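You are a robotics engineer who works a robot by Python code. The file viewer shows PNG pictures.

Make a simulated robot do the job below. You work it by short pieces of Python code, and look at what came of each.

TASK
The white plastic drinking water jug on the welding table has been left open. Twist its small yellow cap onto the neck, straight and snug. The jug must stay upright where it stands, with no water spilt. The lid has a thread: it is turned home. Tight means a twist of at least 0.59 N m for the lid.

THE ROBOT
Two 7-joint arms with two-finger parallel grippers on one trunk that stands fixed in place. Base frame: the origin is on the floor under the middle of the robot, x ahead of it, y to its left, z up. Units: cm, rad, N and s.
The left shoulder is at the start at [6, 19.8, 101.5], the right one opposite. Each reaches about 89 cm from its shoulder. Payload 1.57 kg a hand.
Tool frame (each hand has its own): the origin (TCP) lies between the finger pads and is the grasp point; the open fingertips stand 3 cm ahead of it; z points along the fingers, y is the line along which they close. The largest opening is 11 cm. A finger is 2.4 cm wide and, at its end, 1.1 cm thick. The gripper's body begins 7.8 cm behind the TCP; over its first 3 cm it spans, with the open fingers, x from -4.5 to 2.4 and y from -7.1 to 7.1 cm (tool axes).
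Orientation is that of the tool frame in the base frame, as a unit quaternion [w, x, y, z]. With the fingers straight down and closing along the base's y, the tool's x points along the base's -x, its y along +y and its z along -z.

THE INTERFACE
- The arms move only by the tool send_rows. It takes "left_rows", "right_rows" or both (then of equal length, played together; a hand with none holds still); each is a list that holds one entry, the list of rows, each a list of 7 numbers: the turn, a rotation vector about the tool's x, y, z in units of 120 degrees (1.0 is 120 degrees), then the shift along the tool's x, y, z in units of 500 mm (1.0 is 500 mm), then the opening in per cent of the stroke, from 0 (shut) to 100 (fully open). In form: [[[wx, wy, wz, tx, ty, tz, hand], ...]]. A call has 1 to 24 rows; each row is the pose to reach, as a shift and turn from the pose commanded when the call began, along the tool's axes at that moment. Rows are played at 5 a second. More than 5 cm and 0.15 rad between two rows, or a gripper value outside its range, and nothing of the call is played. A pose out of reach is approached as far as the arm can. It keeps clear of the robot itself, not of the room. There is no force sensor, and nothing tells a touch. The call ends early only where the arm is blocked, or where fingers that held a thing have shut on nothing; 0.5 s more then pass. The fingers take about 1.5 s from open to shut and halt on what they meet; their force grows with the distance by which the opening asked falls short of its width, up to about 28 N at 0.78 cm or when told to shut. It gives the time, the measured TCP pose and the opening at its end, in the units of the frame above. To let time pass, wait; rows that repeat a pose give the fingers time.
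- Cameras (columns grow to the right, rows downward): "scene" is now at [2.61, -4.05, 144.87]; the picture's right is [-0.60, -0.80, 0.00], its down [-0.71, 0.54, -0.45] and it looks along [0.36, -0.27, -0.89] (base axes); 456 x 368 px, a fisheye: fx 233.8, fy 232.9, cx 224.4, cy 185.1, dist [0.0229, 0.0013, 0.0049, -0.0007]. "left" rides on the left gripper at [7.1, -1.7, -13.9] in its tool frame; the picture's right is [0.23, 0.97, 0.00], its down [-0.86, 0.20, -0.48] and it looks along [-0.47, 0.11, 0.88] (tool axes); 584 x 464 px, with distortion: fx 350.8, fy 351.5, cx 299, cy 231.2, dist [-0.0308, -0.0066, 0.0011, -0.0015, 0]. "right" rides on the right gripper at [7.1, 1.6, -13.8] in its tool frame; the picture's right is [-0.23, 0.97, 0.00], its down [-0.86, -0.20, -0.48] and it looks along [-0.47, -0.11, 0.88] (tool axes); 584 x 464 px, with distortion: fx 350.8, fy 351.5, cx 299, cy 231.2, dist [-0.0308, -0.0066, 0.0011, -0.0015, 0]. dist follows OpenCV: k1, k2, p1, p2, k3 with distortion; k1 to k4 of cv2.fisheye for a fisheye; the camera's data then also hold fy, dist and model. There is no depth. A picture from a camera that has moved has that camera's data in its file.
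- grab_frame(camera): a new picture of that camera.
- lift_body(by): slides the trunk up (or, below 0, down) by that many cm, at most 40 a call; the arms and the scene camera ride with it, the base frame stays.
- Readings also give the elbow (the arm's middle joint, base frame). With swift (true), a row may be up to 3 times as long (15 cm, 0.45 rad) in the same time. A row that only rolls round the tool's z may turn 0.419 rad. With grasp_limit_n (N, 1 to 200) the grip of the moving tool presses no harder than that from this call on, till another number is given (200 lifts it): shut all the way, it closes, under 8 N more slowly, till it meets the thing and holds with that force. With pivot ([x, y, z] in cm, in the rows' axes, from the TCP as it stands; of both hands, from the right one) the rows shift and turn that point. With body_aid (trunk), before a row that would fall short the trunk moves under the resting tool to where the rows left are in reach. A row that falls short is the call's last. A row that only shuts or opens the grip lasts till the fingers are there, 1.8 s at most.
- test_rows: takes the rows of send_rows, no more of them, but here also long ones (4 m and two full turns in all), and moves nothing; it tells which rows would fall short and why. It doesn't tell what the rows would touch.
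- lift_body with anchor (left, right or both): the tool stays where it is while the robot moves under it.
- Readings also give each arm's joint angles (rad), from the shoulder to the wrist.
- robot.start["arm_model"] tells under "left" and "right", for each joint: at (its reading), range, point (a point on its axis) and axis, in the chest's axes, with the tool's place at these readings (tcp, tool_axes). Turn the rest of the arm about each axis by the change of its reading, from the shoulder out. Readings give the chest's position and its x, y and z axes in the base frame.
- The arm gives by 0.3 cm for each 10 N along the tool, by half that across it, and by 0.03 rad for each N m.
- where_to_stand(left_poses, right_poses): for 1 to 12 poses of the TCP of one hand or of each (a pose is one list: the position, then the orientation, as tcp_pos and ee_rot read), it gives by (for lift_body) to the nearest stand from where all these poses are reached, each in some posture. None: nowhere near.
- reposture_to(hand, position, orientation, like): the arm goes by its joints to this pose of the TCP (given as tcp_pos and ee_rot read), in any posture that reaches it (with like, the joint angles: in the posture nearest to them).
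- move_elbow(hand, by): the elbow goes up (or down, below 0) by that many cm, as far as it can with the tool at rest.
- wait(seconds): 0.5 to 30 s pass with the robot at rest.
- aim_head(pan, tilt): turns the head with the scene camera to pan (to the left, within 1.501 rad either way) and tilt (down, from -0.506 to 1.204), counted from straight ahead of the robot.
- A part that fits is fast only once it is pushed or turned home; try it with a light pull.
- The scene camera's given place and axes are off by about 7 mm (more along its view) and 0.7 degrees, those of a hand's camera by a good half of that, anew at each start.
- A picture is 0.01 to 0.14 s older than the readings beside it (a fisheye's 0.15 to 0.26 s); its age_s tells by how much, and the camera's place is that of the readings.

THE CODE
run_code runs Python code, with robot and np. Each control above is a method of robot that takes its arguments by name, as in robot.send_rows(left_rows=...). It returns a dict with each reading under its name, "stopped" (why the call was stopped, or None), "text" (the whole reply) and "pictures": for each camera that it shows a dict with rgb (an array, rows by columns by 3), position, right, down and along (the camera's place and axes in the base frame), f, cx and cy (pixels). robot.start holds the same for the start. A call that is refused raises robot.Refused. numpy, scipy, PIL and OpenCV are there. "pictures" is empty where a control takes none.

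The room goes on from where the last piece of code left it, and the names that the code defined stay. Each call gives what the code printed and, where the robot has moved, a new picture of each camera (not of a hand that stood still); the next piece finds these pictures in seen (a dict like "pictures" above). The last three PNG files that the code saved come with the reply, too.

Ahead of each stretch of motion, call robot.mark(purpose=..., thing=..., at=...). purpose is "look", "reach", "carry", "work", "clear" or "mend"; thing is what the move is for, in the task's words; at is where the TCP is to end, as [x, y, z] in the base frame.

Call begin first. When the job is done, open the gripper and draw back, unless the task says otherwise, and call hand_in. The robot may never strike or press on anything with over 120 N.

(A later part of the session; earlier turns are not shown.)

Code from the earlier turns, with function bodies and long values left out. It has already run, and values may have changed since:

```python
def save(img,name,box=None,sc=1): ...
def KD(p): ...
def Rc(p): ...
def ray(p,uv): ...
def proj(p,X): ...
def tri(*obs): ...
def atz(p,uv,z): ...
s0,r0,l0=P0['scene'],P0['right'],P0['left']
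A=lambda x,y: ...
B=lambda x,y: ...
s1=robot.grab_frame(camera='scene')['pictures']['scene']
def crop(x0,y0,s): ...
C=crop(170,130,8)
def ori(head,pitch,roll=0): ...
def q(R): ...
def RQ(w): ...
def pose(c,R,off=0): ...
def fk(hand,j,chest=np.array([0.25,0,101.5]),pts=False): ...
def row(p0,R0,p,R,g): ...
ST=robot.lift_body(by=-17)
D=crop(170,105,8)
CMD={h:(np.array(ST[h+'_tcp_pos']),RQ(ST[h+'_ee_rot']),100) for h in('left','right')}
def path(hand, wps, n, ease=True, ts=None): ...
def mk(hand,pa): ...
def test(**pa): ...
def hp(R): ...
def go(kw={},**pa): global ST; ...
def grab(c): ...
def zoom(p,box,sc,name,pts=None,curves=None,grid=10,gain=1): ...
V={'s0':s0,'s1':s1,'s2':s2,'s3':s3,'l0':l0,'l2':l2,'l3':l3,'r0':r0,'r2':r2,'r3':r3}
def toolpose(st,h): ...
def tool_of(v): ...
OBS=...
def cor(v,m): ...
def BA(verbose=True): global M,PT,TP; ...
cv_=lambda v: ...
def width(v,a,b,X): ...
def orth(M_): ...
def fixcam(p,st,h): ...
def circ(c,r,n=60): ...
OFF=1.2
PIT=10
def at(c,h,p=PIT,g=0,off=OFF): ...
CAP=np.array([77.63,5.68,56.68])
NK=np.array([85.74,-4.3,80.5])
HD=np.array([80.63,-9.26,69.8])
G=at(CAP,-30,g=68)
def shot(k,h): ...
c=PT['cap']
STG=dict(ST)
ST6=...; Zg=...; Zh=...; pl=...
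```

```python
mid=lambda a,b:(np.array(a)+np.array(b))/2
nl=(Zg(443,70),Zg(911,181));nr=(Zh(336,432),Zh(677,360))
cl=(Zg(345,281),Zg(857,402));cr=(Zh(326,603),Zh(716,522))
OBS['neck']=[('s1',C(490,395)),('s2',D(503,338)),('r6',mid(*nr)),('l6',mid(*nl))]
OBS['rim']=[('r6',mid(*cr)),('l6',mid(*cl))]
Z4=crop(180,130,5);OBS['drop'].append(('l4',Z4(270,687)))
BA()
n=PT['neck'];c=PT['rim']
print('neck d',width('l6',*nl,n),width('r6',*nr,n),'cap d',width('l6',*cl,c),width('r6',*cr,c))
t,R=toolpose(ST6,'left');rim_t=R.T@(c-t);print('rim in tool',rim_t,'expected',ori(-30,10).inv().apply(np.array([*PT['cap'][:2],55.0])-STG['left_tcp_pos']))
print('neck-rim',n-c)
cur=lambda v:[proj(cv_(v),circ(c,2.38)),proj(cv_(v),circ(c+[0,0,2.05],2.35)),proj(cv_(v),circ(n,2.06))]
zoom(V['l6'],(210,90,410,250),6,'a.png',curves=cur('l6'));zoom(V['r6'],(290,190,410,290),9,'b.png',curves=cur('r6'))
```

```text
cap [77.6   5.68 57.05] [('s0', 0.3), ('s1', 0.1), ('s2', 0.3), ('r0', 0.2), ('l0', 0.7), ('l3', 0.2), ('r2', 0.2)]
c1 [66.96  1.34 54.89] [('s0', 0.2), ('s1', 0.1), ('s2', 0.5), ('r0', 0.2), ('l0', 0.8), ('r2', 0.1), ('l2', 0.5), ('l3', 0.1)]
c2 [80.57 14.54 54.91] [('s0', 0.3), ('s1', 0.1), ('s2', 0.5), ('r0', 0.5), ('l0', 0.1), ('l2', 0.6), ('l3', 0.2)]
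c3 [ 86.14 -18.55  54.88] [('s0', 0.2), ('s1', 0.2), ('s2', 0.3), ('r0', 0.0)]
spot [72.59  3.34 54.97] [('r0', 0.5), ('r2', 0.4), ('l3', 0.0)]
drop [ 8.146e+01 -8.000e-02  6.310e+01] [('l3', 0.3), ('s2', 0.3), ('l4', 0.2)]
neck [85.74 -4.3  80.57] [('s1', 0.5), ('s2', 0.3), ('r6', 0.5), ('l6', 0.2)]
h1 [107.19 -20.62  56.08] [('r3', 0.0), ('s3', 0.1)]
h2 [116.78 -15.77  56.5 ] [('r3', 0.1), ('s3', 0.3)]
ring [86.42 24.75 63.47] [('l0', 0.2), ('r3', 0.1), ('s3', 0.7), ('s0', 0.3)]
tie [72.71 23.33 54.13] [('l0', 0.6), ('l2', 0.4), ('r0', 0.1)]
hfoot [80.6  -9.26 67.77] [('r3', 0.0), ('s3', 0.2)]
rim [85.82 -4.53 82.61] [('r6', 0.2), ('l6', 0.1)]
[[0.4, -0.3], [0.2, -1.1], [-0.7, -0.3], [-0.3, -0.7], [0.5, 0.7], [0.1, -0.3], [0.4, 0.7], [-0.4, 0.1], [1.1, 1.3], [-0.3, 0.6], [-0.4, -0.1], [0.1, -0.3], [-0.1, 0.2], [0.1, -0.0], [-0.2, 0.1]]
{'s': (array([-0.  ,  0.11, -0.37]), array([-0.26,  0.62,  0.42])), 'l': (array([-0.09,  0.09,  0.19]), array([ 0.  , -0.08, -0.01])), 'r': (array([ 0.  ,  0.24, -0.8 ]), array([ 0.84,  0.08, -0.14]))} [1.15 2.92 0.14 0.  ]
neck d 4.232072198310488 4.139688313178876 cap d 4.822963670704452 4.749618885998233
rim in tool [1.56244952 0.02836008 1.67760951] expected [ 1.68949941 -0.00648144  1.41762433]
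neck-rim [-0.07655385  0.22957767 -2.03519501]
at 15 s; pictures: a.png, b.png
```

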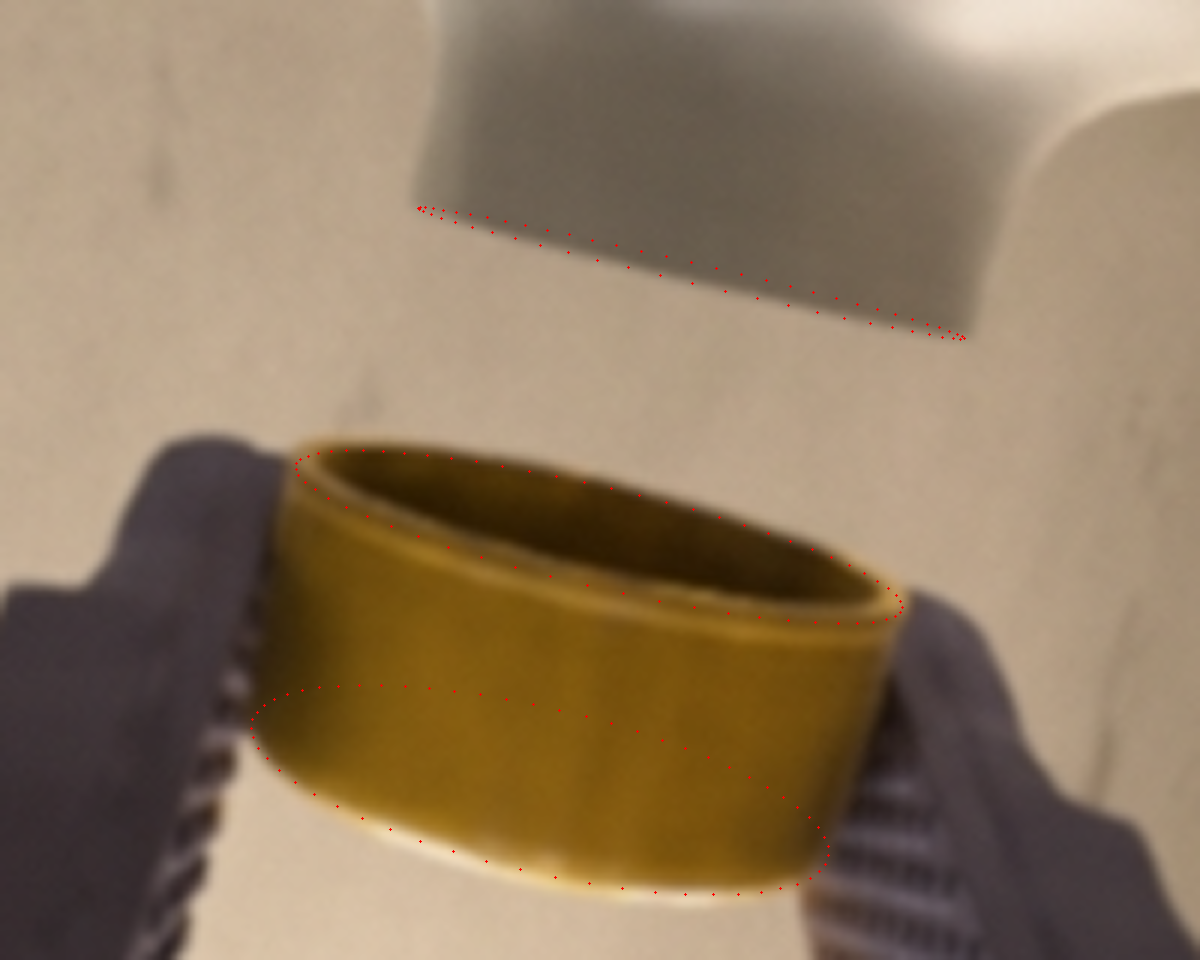

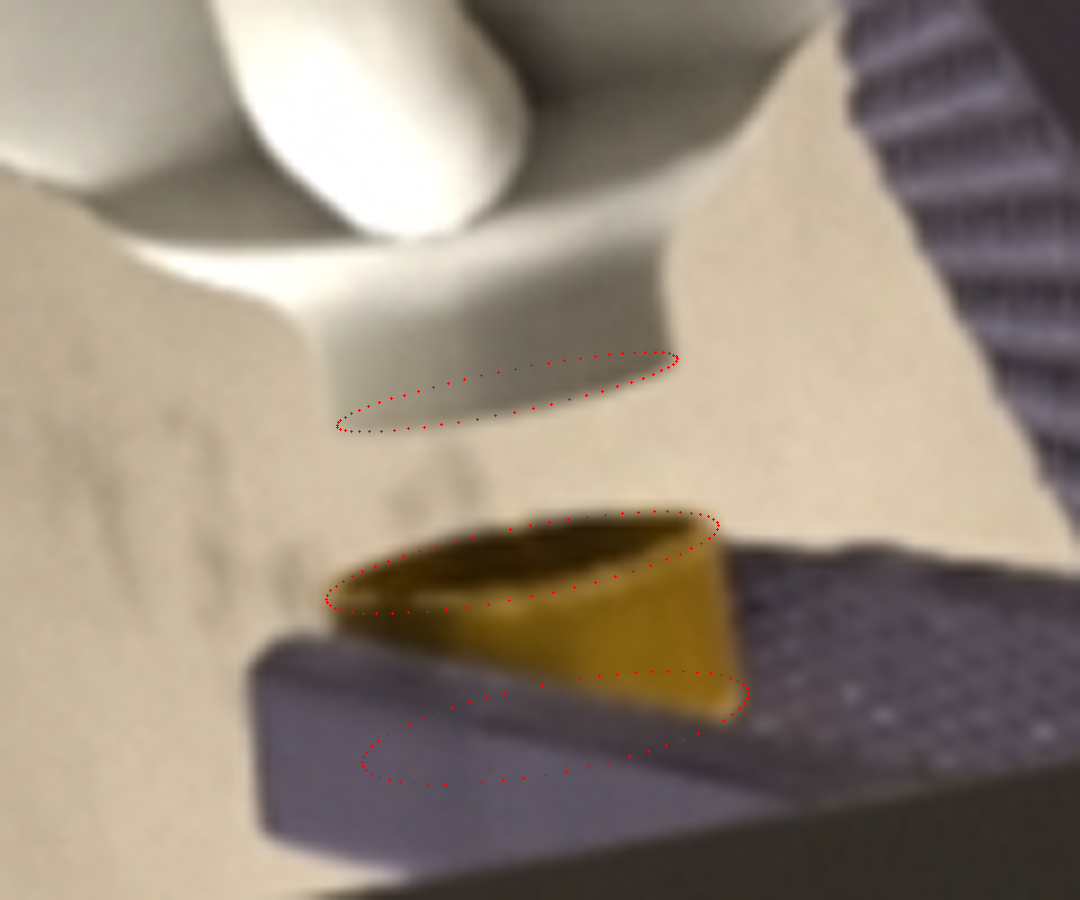

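```python
RIM=np.array([1.57,0.02,1.65]);NECK=PT['neck'].copy()
def capat(dz,h,g=0,d=(0,0),p=PIT):
    R=ori(h,p);return (NECK+[d[0],d[1],dz]-R.apply(RIM),R,g)
def boxd(X,w,lo,hi):
    x=w[1].inv().apply(X-w[0]);return np.linalg.norm(np.maximum(0,np.maximum(np.array(lo)-x,x-np.array(hi))))
def clr(wl,wr):
    X=wl[0]+wl[1].apply([7.7,-1.8,-15.1]);o=wr[2]*.055
    return round(boxd(X,wr,[-1.2,-o-1.8,-7.8],[1.2,o+1.8,3]),1),round(boxd(X,wr,[-2.6,-6.2,-13.5],[2.4,6.2,-7.8]),1),round(boxd(X,wr,[-4.5,-2.5,-11],[2.4,2.5,-7.8]),1)
HD=np.array([80.6,-9.26,69.8]);RH=53
u=ori(RH,0).apply([0,0,1])
GR=at(HD,RH,0,50,0.9)
pr=path('right',[at(HD-5*u+[0,0,1.2],RH-3,4,55,0.9),GR],10,ts=[0,.65,1])
H0=15
pl=[CMD['left']]*3+[capat(2.0-1.4*s,-12+(H0+12)*s) for s in (.08,.22,.4,.6,.78,.92,1)]
print([clr(a,b) for a,b in zip(pl,pr)],[ (h,clr(capat(-1.8,h),GR)) for h in (5,10,12,15)])
print(test(left=pl,right=pr))
```

```text
[(np.float64(10.0), np.float64(16.6), np.float64(18.5)), (np.float64(10.1), np.float64(16.1), np.float64(17.9)), (np.float64(10.4), np.float64(15.5), np.float64(17.4)), (np.float64(10.3), np.float64(14.4), np.float64(16.2)), (np.float64(10.1), np.float64(12.8), np.float64(14.6)), (np.float64(9.7), np.float64(11.1), np.float64(12.8)), (np.float64(9.1), np.float64(9.1), np.float64(10.7)), (np.float64(8.5), np.float64(7.4), np.float64(8.9)), (np.float64(8.1), np.float64(6.4), np.float64(7.6)), (np.float64(8.0), np.float64(6.1), np.float64(6.9))] [(5, (np.float64(7.7), np.float64(6.2), np.float64(8.7))), (10, (np.float64(6.8), np.float64(4.9), np.float64(7.3))), (12, (np.float64(6.5), np.float64(4.5), np.float64(6.8))), (15, (np.float64(5.9), np.float64(3.9), np.float64(6.0)))]
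every row is in reach
at 15 s; pictures: scene
```

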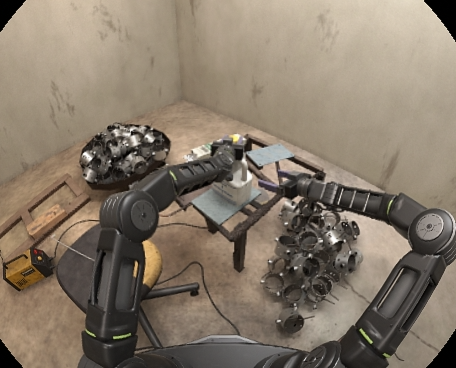

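```python
robot.mark(purpose="reach",thing="water jug's handle",at=GR[0].tolist())
go(left=pl,right=pr)
shot('l7','left');shot('r7','right');V['s7']=grab('scene');ST7=dict(ST)
def rimnow(): t,R=toolpose(ST,'left');return t+R@RIM
def showl(v,name='a.png'):
    c=rimnow();print('rim-neck',(c-NECK).round(2))
    return zoom(V[v],(210,100,410,260),6,name,curves=[proj(cv_(v),circ(c,2.38)),proj(cv_(v),circ(c+[0,0,2.05],2.35)),proj(cv_(v),circ(NECK,2.09))],gain=1.15)
Zj=showl('l7')
Zk=zoom(V['r7'],(180,130,420,310),5,'b.png',curves=[proj(cv_('r7'),circ(PT['hfoot']+[0,0,k],1.17,24)) for k in(0,2,4)])
```

```text
t 17.7 stopped None chest [0.26, -0.11, 84.41]
left [84.51, -4.76, 83.06] err [ 0.07 -0.09  0.05] hpr [15.44  9.79  0.26] cmd [15. 10.  0.] open 4.62 [-0.452, 1.354, 0.131, 0.66, 1.147, -0.894, -1.401]
right [79.89, -9.9, 69.9] err [-0.17  0.08  0.1 ] hpr [53.17 -0.18 -0.18] cmd [53.  0.  0.] open 5.57 [0.45, 1.36, 0.532, 0.841, 1.042, 0.857, -2.236]
rim-neck [ 0.07 -0.07  0.66]
at 18 s; pictures: scene, right, left, a.png, b.png
```

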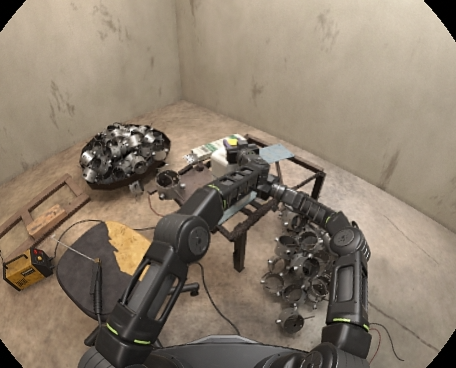

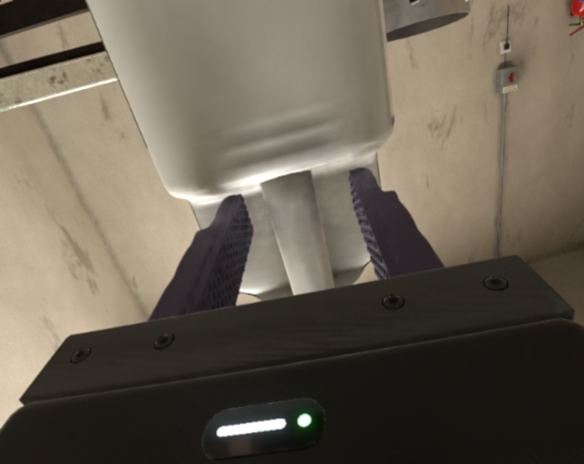

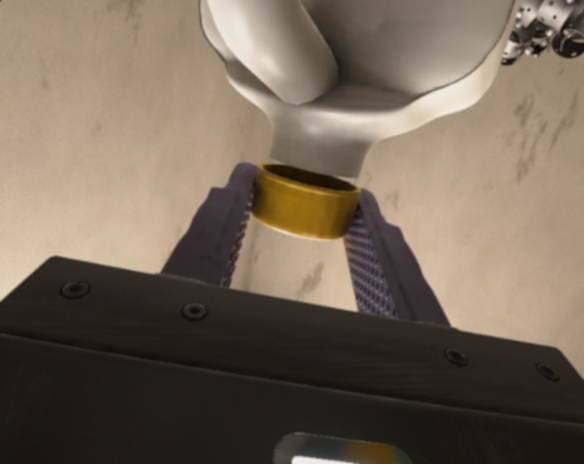

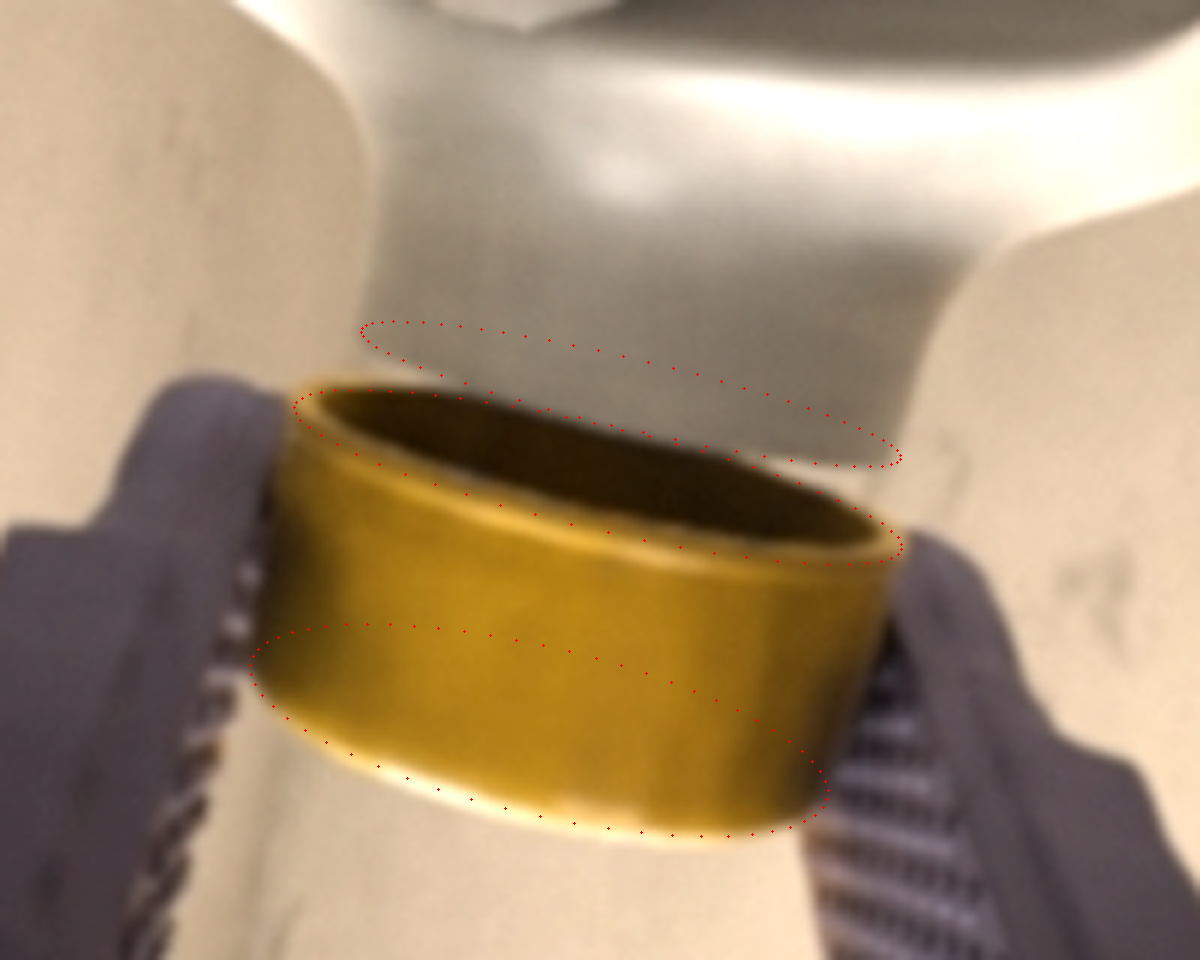

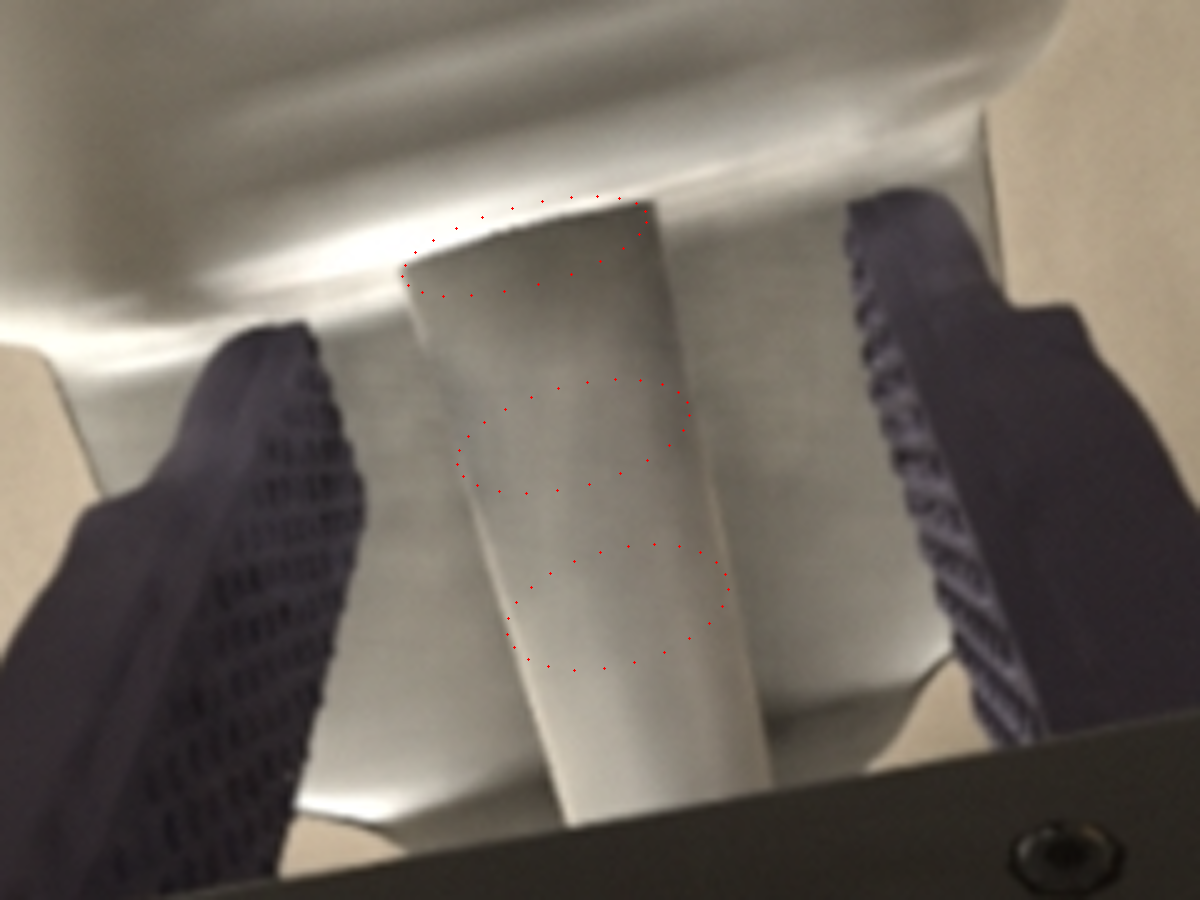

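```python
GR2=(GR[0]+GR[1].apply([0,-0.12,0]),GR[1],0)
go(right=[GR2])
print(ST['left_tcp_pos'],hp(RQ(ST['left_ee_rot'])))
shot('l8','left');ST8=dict(ST)
Zj=showl('l8')
```

```text
t 18.6 stopped None chest [0.27, -0.12, 84.4]
right [80.12, -9.96, 69.79] err [-0.03  0.09 -0.01] hpr [52.51 -0.22 -0.11] cmd [53.  0.  0.] open 2.42 [0.449, 1.36, 0.534, 0.84, 1.045, 0.85, -2.234]
[84.51, -4.76, 83.01] [15.45  9.95  0.28]
rim-neck [ 0.07 -0.07  0.61]
at 19 s; pictures: scene, right, a.png
```

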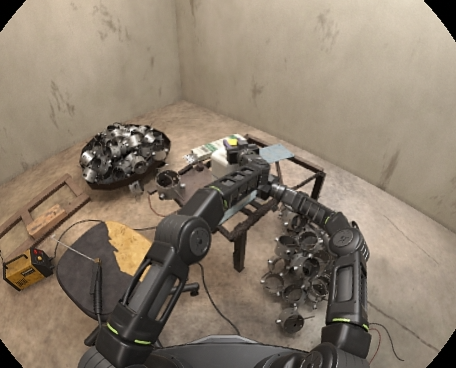

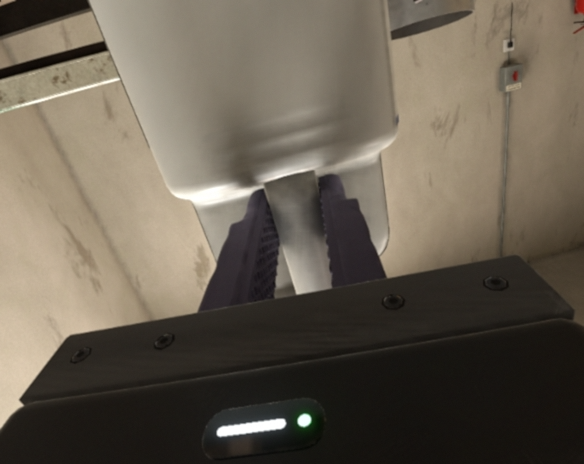

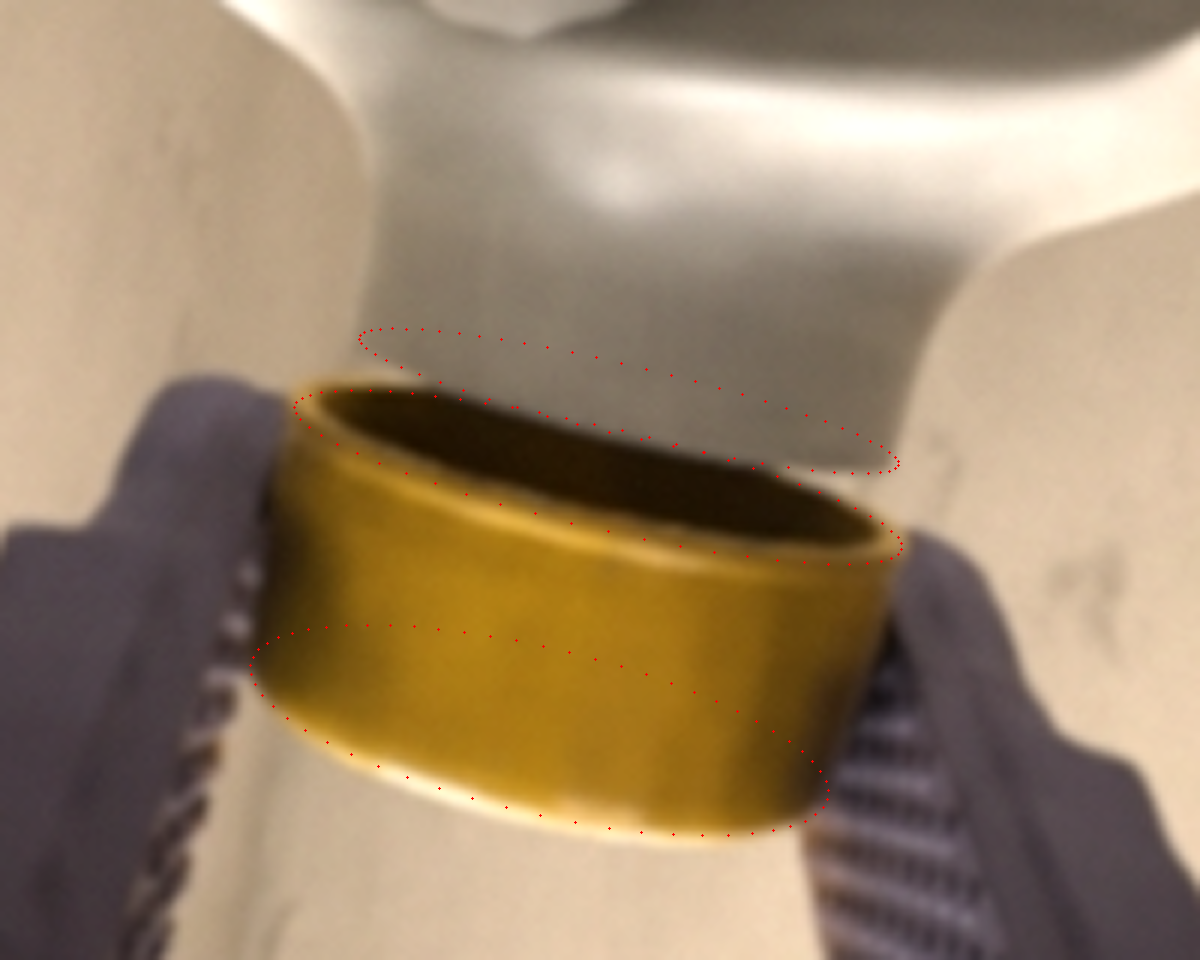

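```python
dd=(-0.04,0.04)
robot.mark(purpose="carry",thing="yellow cap",at=capat(-1.1,H0)[0].tolist())
go(left=[capat(z,H0,d=dd) for z in (0.35,0.05,-0.25,-0.55,-0.85,-1.1)])
shot('l9','left');Zj=showl('l9');print(ST['right_tcp_pos'])
```

```text
t 19.9 stopped None chest [0.2, -0.11, 84.42]
left [84.38, -4.59, 82.23] err [-0.02  0.04  0.92] hpr [15.41  9.51 -0.1 ] cmd [15. 10.  0.] open 4.62 [-0.449, 1.365, 0.124, 0.668, 1.127, -0.894, -1.365]
rim-neck [-0.04  0.09 -0.16]
[80.09, -10.0, 69.79]
at 20 s; pictures: scene, right, left, a.png
```

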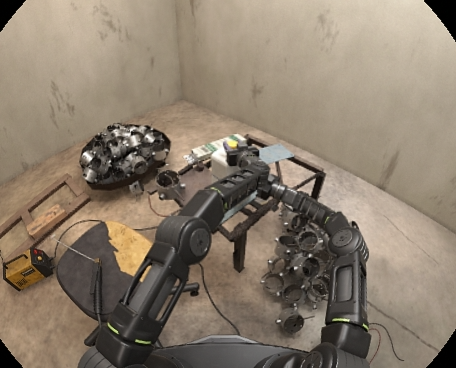

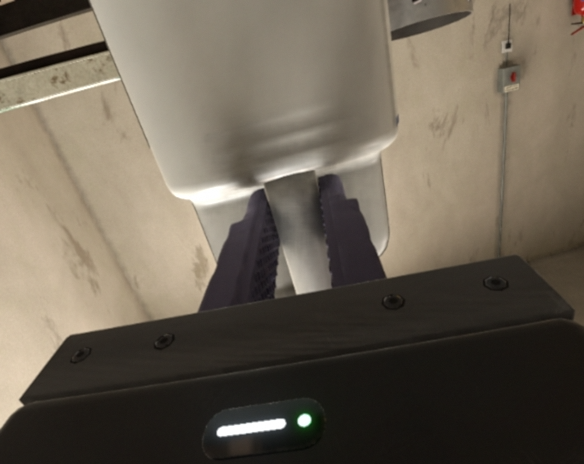

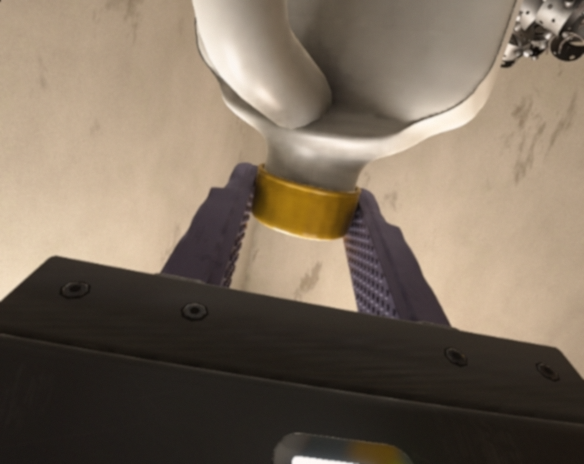

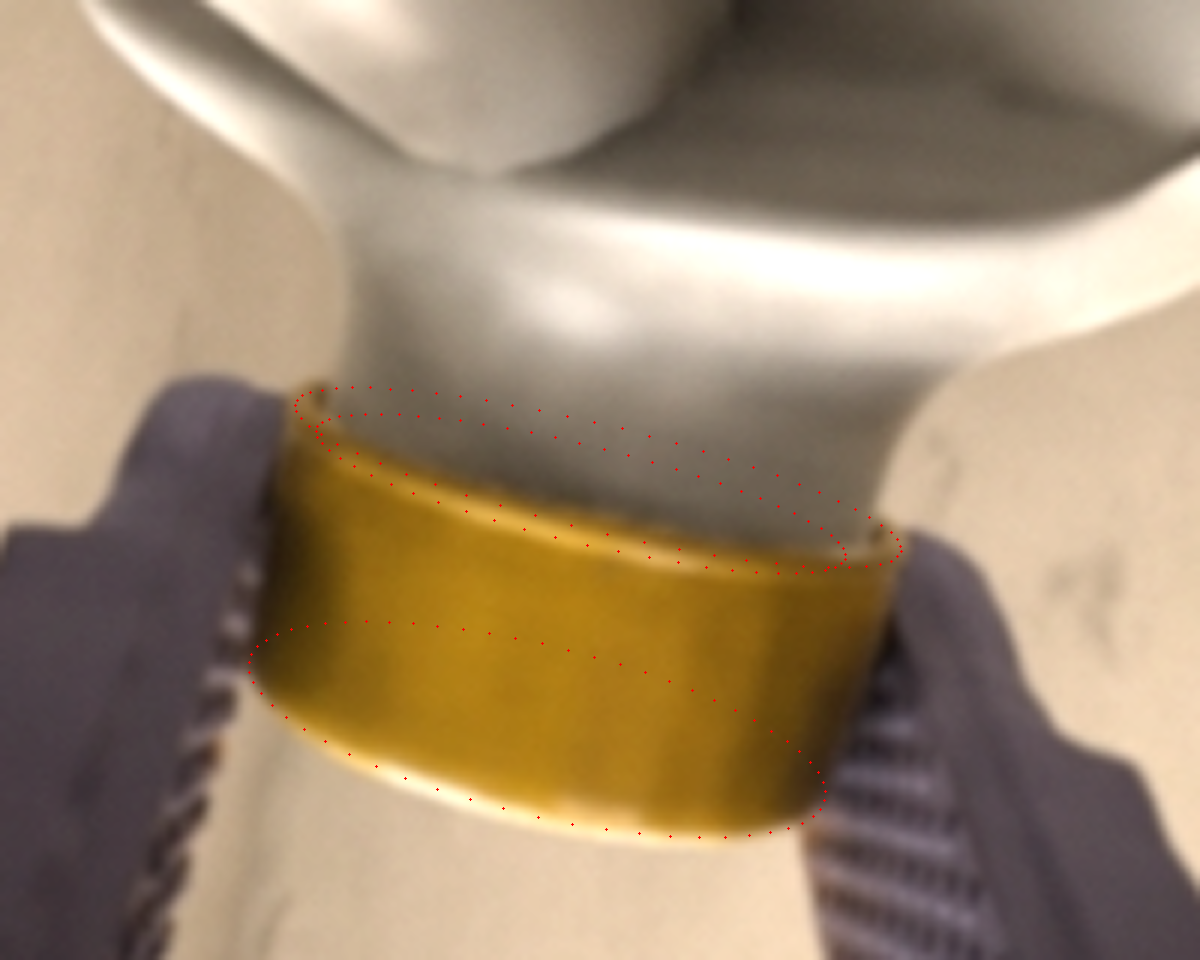

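```python
a=V['l8']['rgb'][140:250,235:380];b=V['l9']['rgb'][140:250,235:380]
save(np.concatenate([a,b],0),'a.png',None,6)
def ymask(im):
    f=im.astype(float);return np.clip(((f[...,0]-f[...,2])/(f[...,0]+f[...,2]+1)-0.25)/0.3,0,1)
for v in('l6','l8','l9'):
    m=ymask(V[v]['rgb']);print(v,[round(205+m[205:250,x].sum(),2) for x in (262,275,290,305,320,335)],[round(205-m[150:205,x].sum(),2) for x in (259,261,355,358)])
zoom(grab('scene'),(200,120,280,200),11,'b.png')
p,R=fk('left',ST['left_joint angles'],np.array(ST['chest position']));print(p,hp(R))
p,R=fk('left',ST8['left_joint angles'],np.array(ST8['chest position']));print(p,hp(R),ST8['left_tcp_pos'])
print(ST['text'])
```

```text
l6 [np.float64(222.14), np.float64(226.75), np.float64(231.36), np.float64(236.47), np.float64(237.52), np.float64(238.08)] [np.float64(170.13), np.float64(167.54), np.float64(188.1), np.float64(199.53)]
l8 [np.float64(222.91), np.float64(226.78), np.float64(231.99), np.float64(234.76), np.float64(238.37), np.float64(238.49)] [np.float64(169.8), np.float64(166.95), np.float64(188.32), np.float64(200.99)]
l9 [np.float64(222.88), np.float64(226.82), np.float64(232.12), np.float64(234.89), np.float64(238.64), np.float64(238.55)] [np.float64(170.53), np.float64(168.01), np.float64(192.74), np.float64(201.18)]
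[84.23438155 -4.68556105 82.35687203] [15.25  9.38 -0.12]
[84.28463121 -4.64193443 83.21498015] [15.4   9.72  0.18] [84.51, -4.76, 83.01]
time: 19.9
left_tcp_pos: [84.38, -4.59, 82.23]
left_ee_rot: [0.64, -0.103, 0.756, 0.086]
left_opening: 4.62
left_joint angles: [-0.449, 1.365, 0.124, 0.668, 1.127, -0.894, -1.365]
left_elbow: [33.63, 7.73, 92.13]
right_tcp_pos: [80.09, -10.0, 69.79]
right_ee_rot: [0.635, -0.314, 0.632, 0.314]
right_opening: 2.41
right_joint angles: [0.445, 1.367, 0.529, 0.824, 1.038, 0.86, -2.225]
right_elbow: [34.56, -32.2, 83.55]
left joints allow a turn about the tool's z of: [1.571, -4.538]
trunk travel left (down, up): [-29.3, 29.7]
chest position: [0.2, -0.11, 84.42]
chest axes: [[1.0, 0.0, -0.002], [0.0, 1.0, 0.0008], [0.002, -0.0008, 1.0]]
head pan, tilt: [0.0, 0.721]
at 20 s; pictures: a.png, b.png
```

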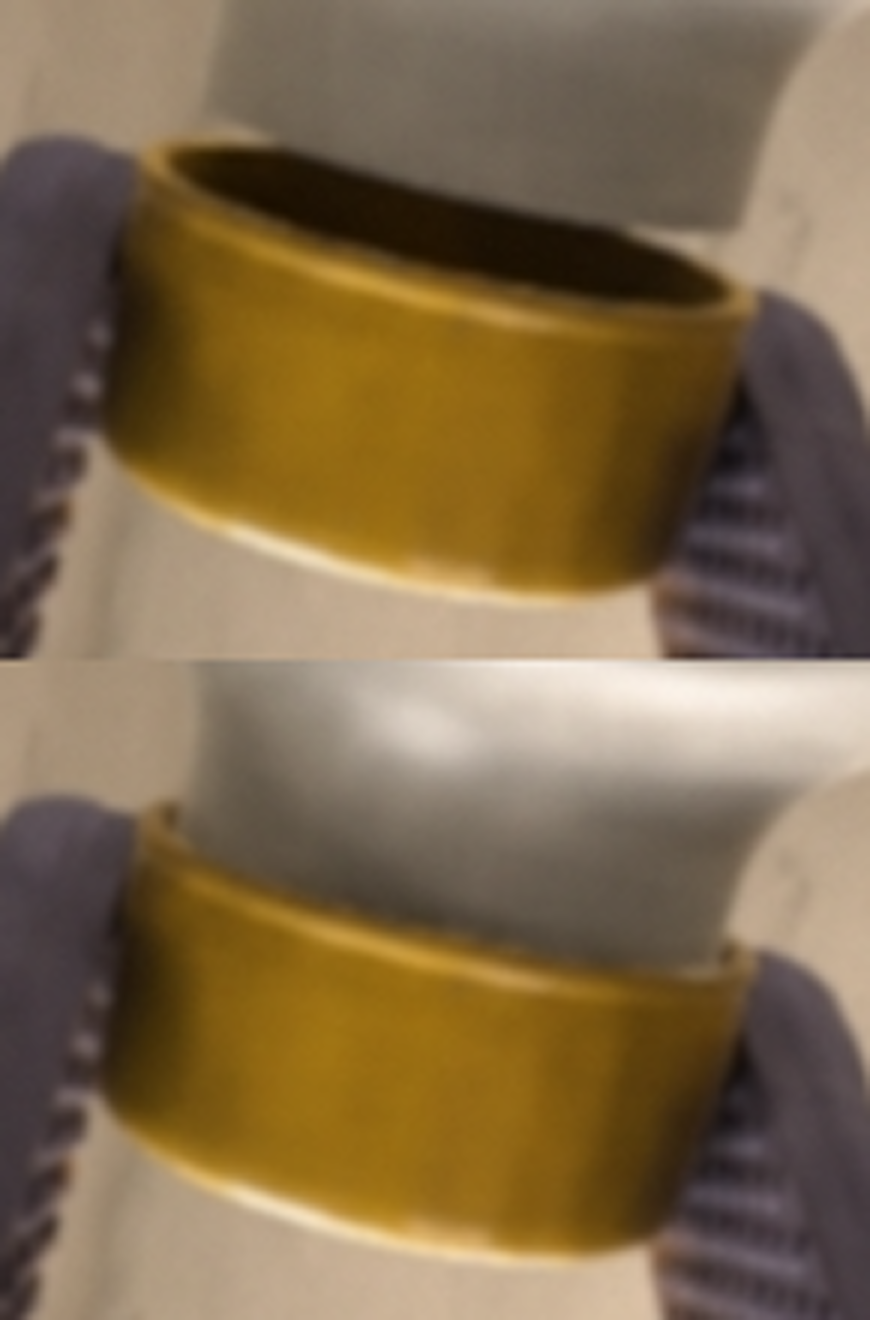

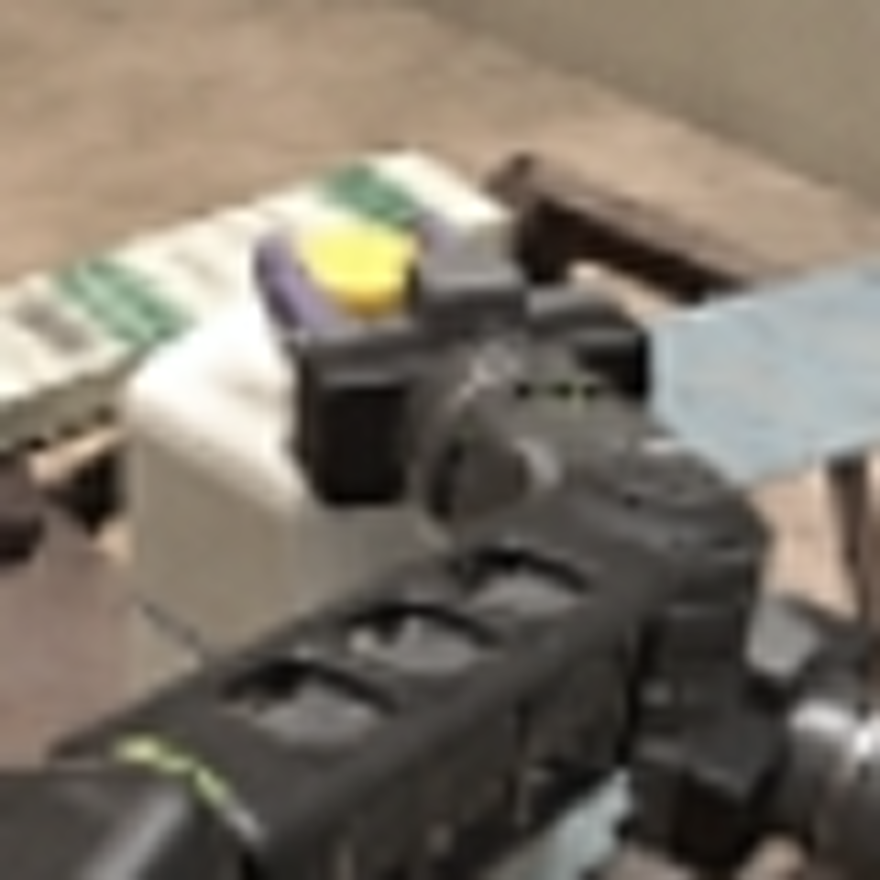

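```python
H1=-49
def ez(n): u=np.arange(1,n+1)/n;return 0.5*u+0.5*(3*u**2-2*u**3)
def sweep(h0,h1,z0,z1,g,n): return [capat(z0+(z1-z0)*s,h0+(h1-h0)*s,g,d=dd) for s in ez(n)]
dd=(-0.02,0.03)
pl=sweep(H0,H1,-0.5,-0.55,0,12)
robot.mark(purpose="work",thing="yellow cap",at=pl[-1][0].tolist())
print(test(left=pl));go(left=pl)
shot('l10','left');Zj=showl('l10');print(ST['right_tcp_pos'],hp(RQ(ST['right_ee_rot'])))
```

```text
every row is in reach
t 22.8 stopped None chest [0.31, -0.07, 84.56]
left [84.77, -3.22, 82.1] err [-0.05  0.04  0.24] hpr [-4.88e+01  9.73e+00  4.00e-02] cmd [-49.  10.   0.] open 4.62 [0.26, 1.478, 1.321, 0.688, -0.545, 0.494, -1.122]
rim-neck [-0.06  0.07 -0.3 ]
[80.08, -9.98, 69.81] [53.09  0.22 -0.25]
at 23 s; pictures: scene, right, left, a.png
```

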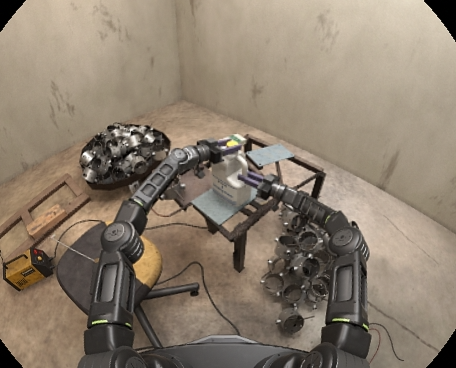

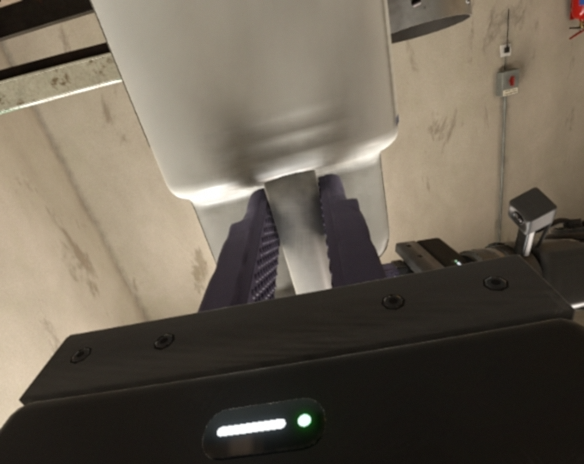

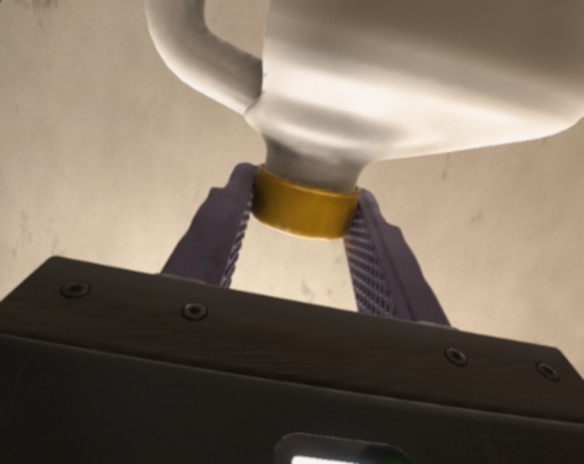

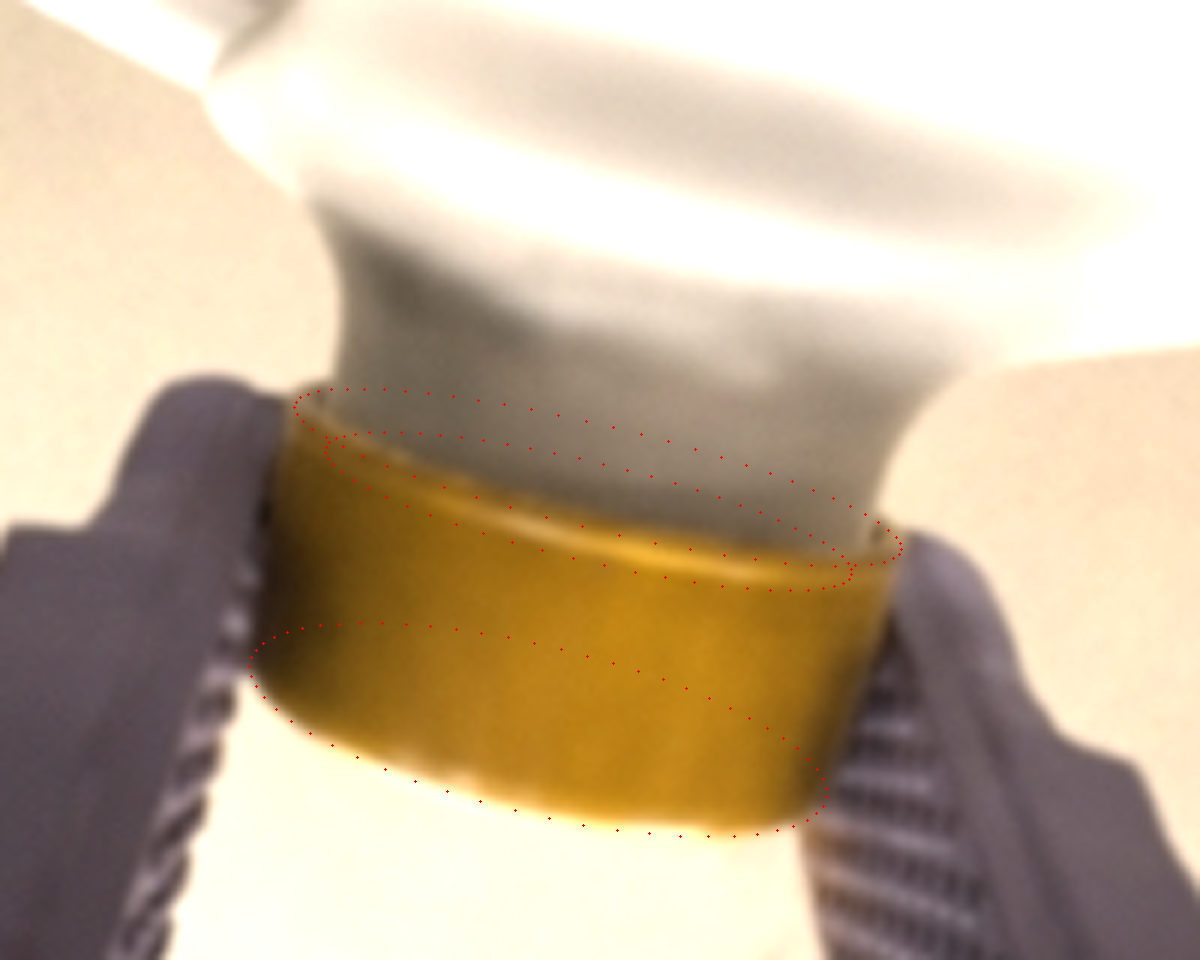

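```python
OP=56
def grip(g): return [(CMD['left'][0],CMD['left'][1],g)]
pl=grip(OP)+sweep(H1,H0,-0.5,-0.4,OP,10)
robot.mark(purpose="work",thing="yellow cap",at=pl[-1][0].tolist())
t_=test(left=pl);print(t_)
if t_.startswith('every'):
    go(left=pl)
    shot('l11','left')
    def showc(v,dz,name='a.png'):
        c=NECK+[0,0,dz]
        return zoom(V[v],(210,110,410,270),6,name,curves=[proj(cv_(v),circ(c,2.38)),proj(cv_(v),circ(c+[0,0,2.05],2.35))],gain=1.0)
    showc('l11',-0.3)
```

```text
every row is in reach
t 25.9 stopped None chest [0.21, -0.04, 84.33]
left [84.3, -4.74, 82.1] err [-0.12 -0.1   0.09] hpr [15.11 10.03  0.26] cmd [15. 10.  0.] open 6.14 [-0.536, 1.353, -0.126, 0.688, 1.342, -0.815, -1.332]
at 26 s; pictures: scene, right, left, a.png
```

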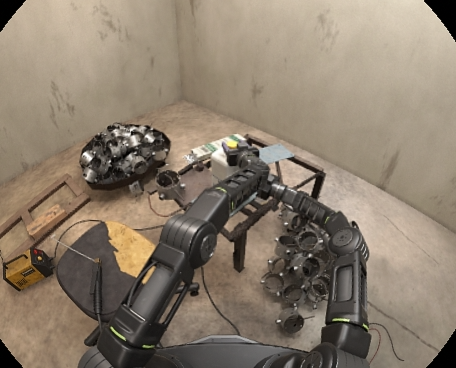

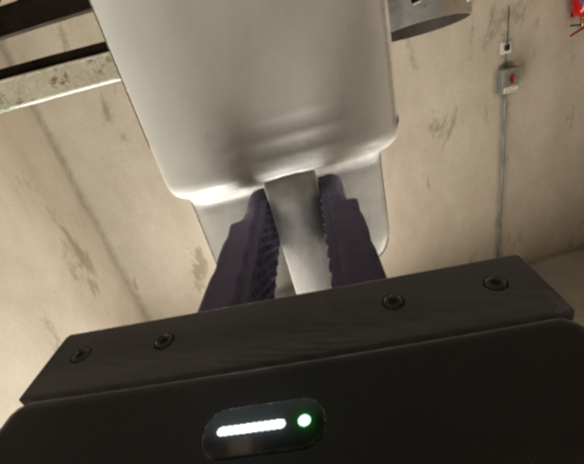

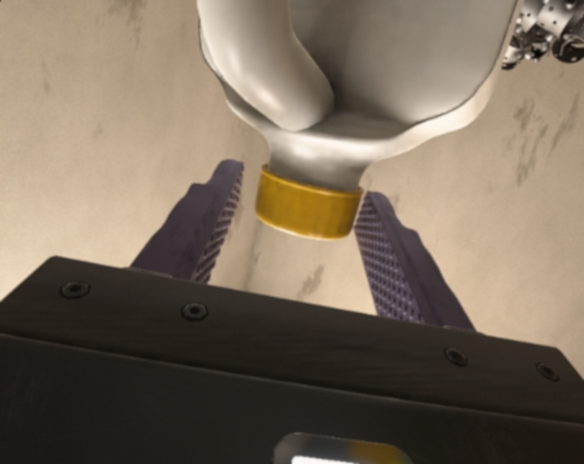

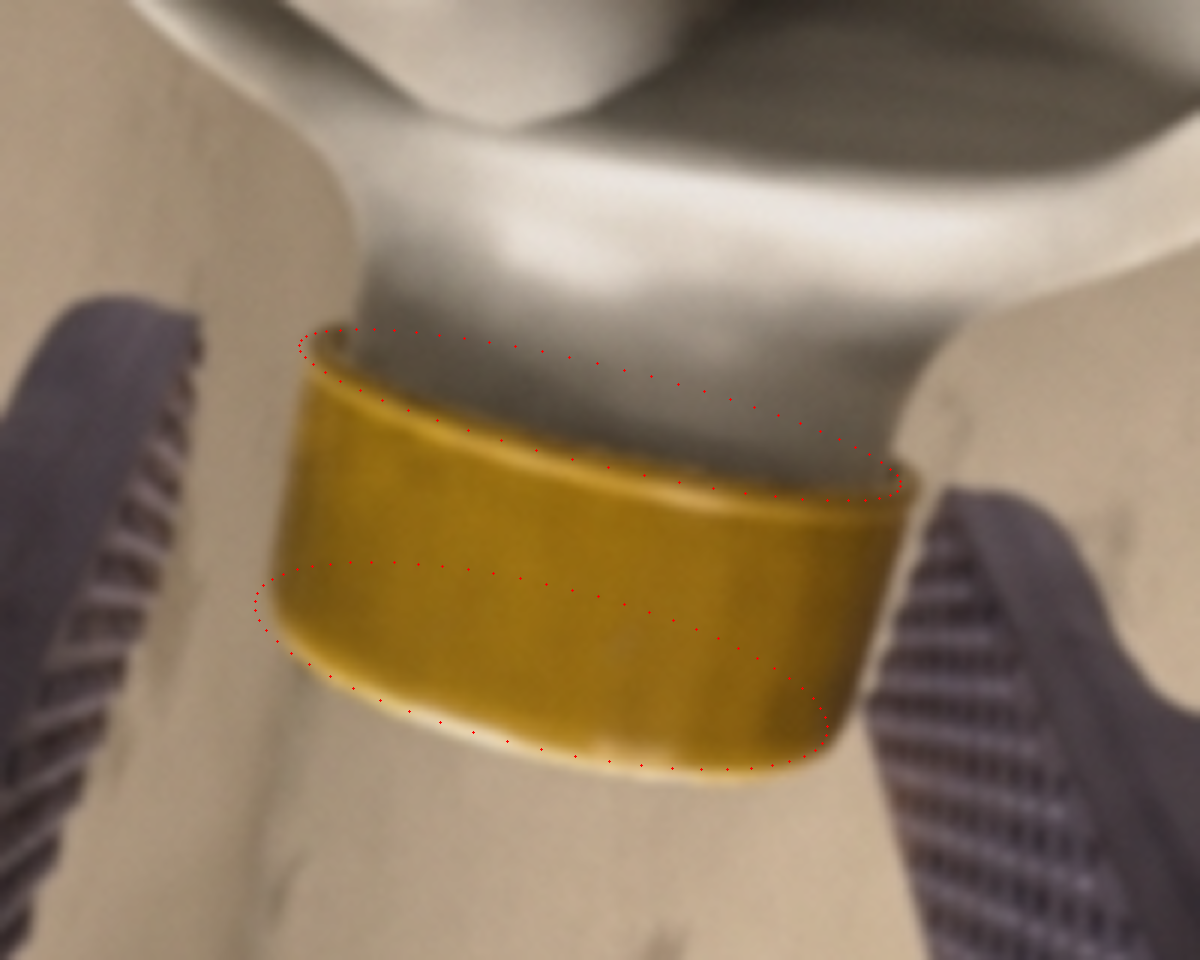

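```python
dd=(-0.02,0.07)
pl=grip(0)+sweep(H0,H1,-0.45,-0.58,0,11)
robot.mark(purpose="work",thing="yellow cap",at=pl[-1][0].tolist())
t_=test(left=pl);print(t_)
if t_.startswith('every'):
    go(left=pl)
    shot('l12','left');Zj=showl('l12');print(ST['right_tcp_pos'],hp(RQ(ST['right_ee_rot'])))
```

```text
every row is in reach
t 29.4 stopped None chest [0.18, 0.01, 84.34]
left [84.86, -3.18, 82.11] err [0.04 0.04 0.28] hpr [-48.97   9.87   0.14] cmd [-49.  10.   0.] open 4.65 [0.264, 1.548, 1.515, 0.668, -0.82, 0.548, -1.033]
rim-neck [ 0.03  0.11 -0.29]
[80.11, -9.95, 69.81] [52.98  0.25 -0.15]
at 29 s; pictures: scene, right, left, a.png
```

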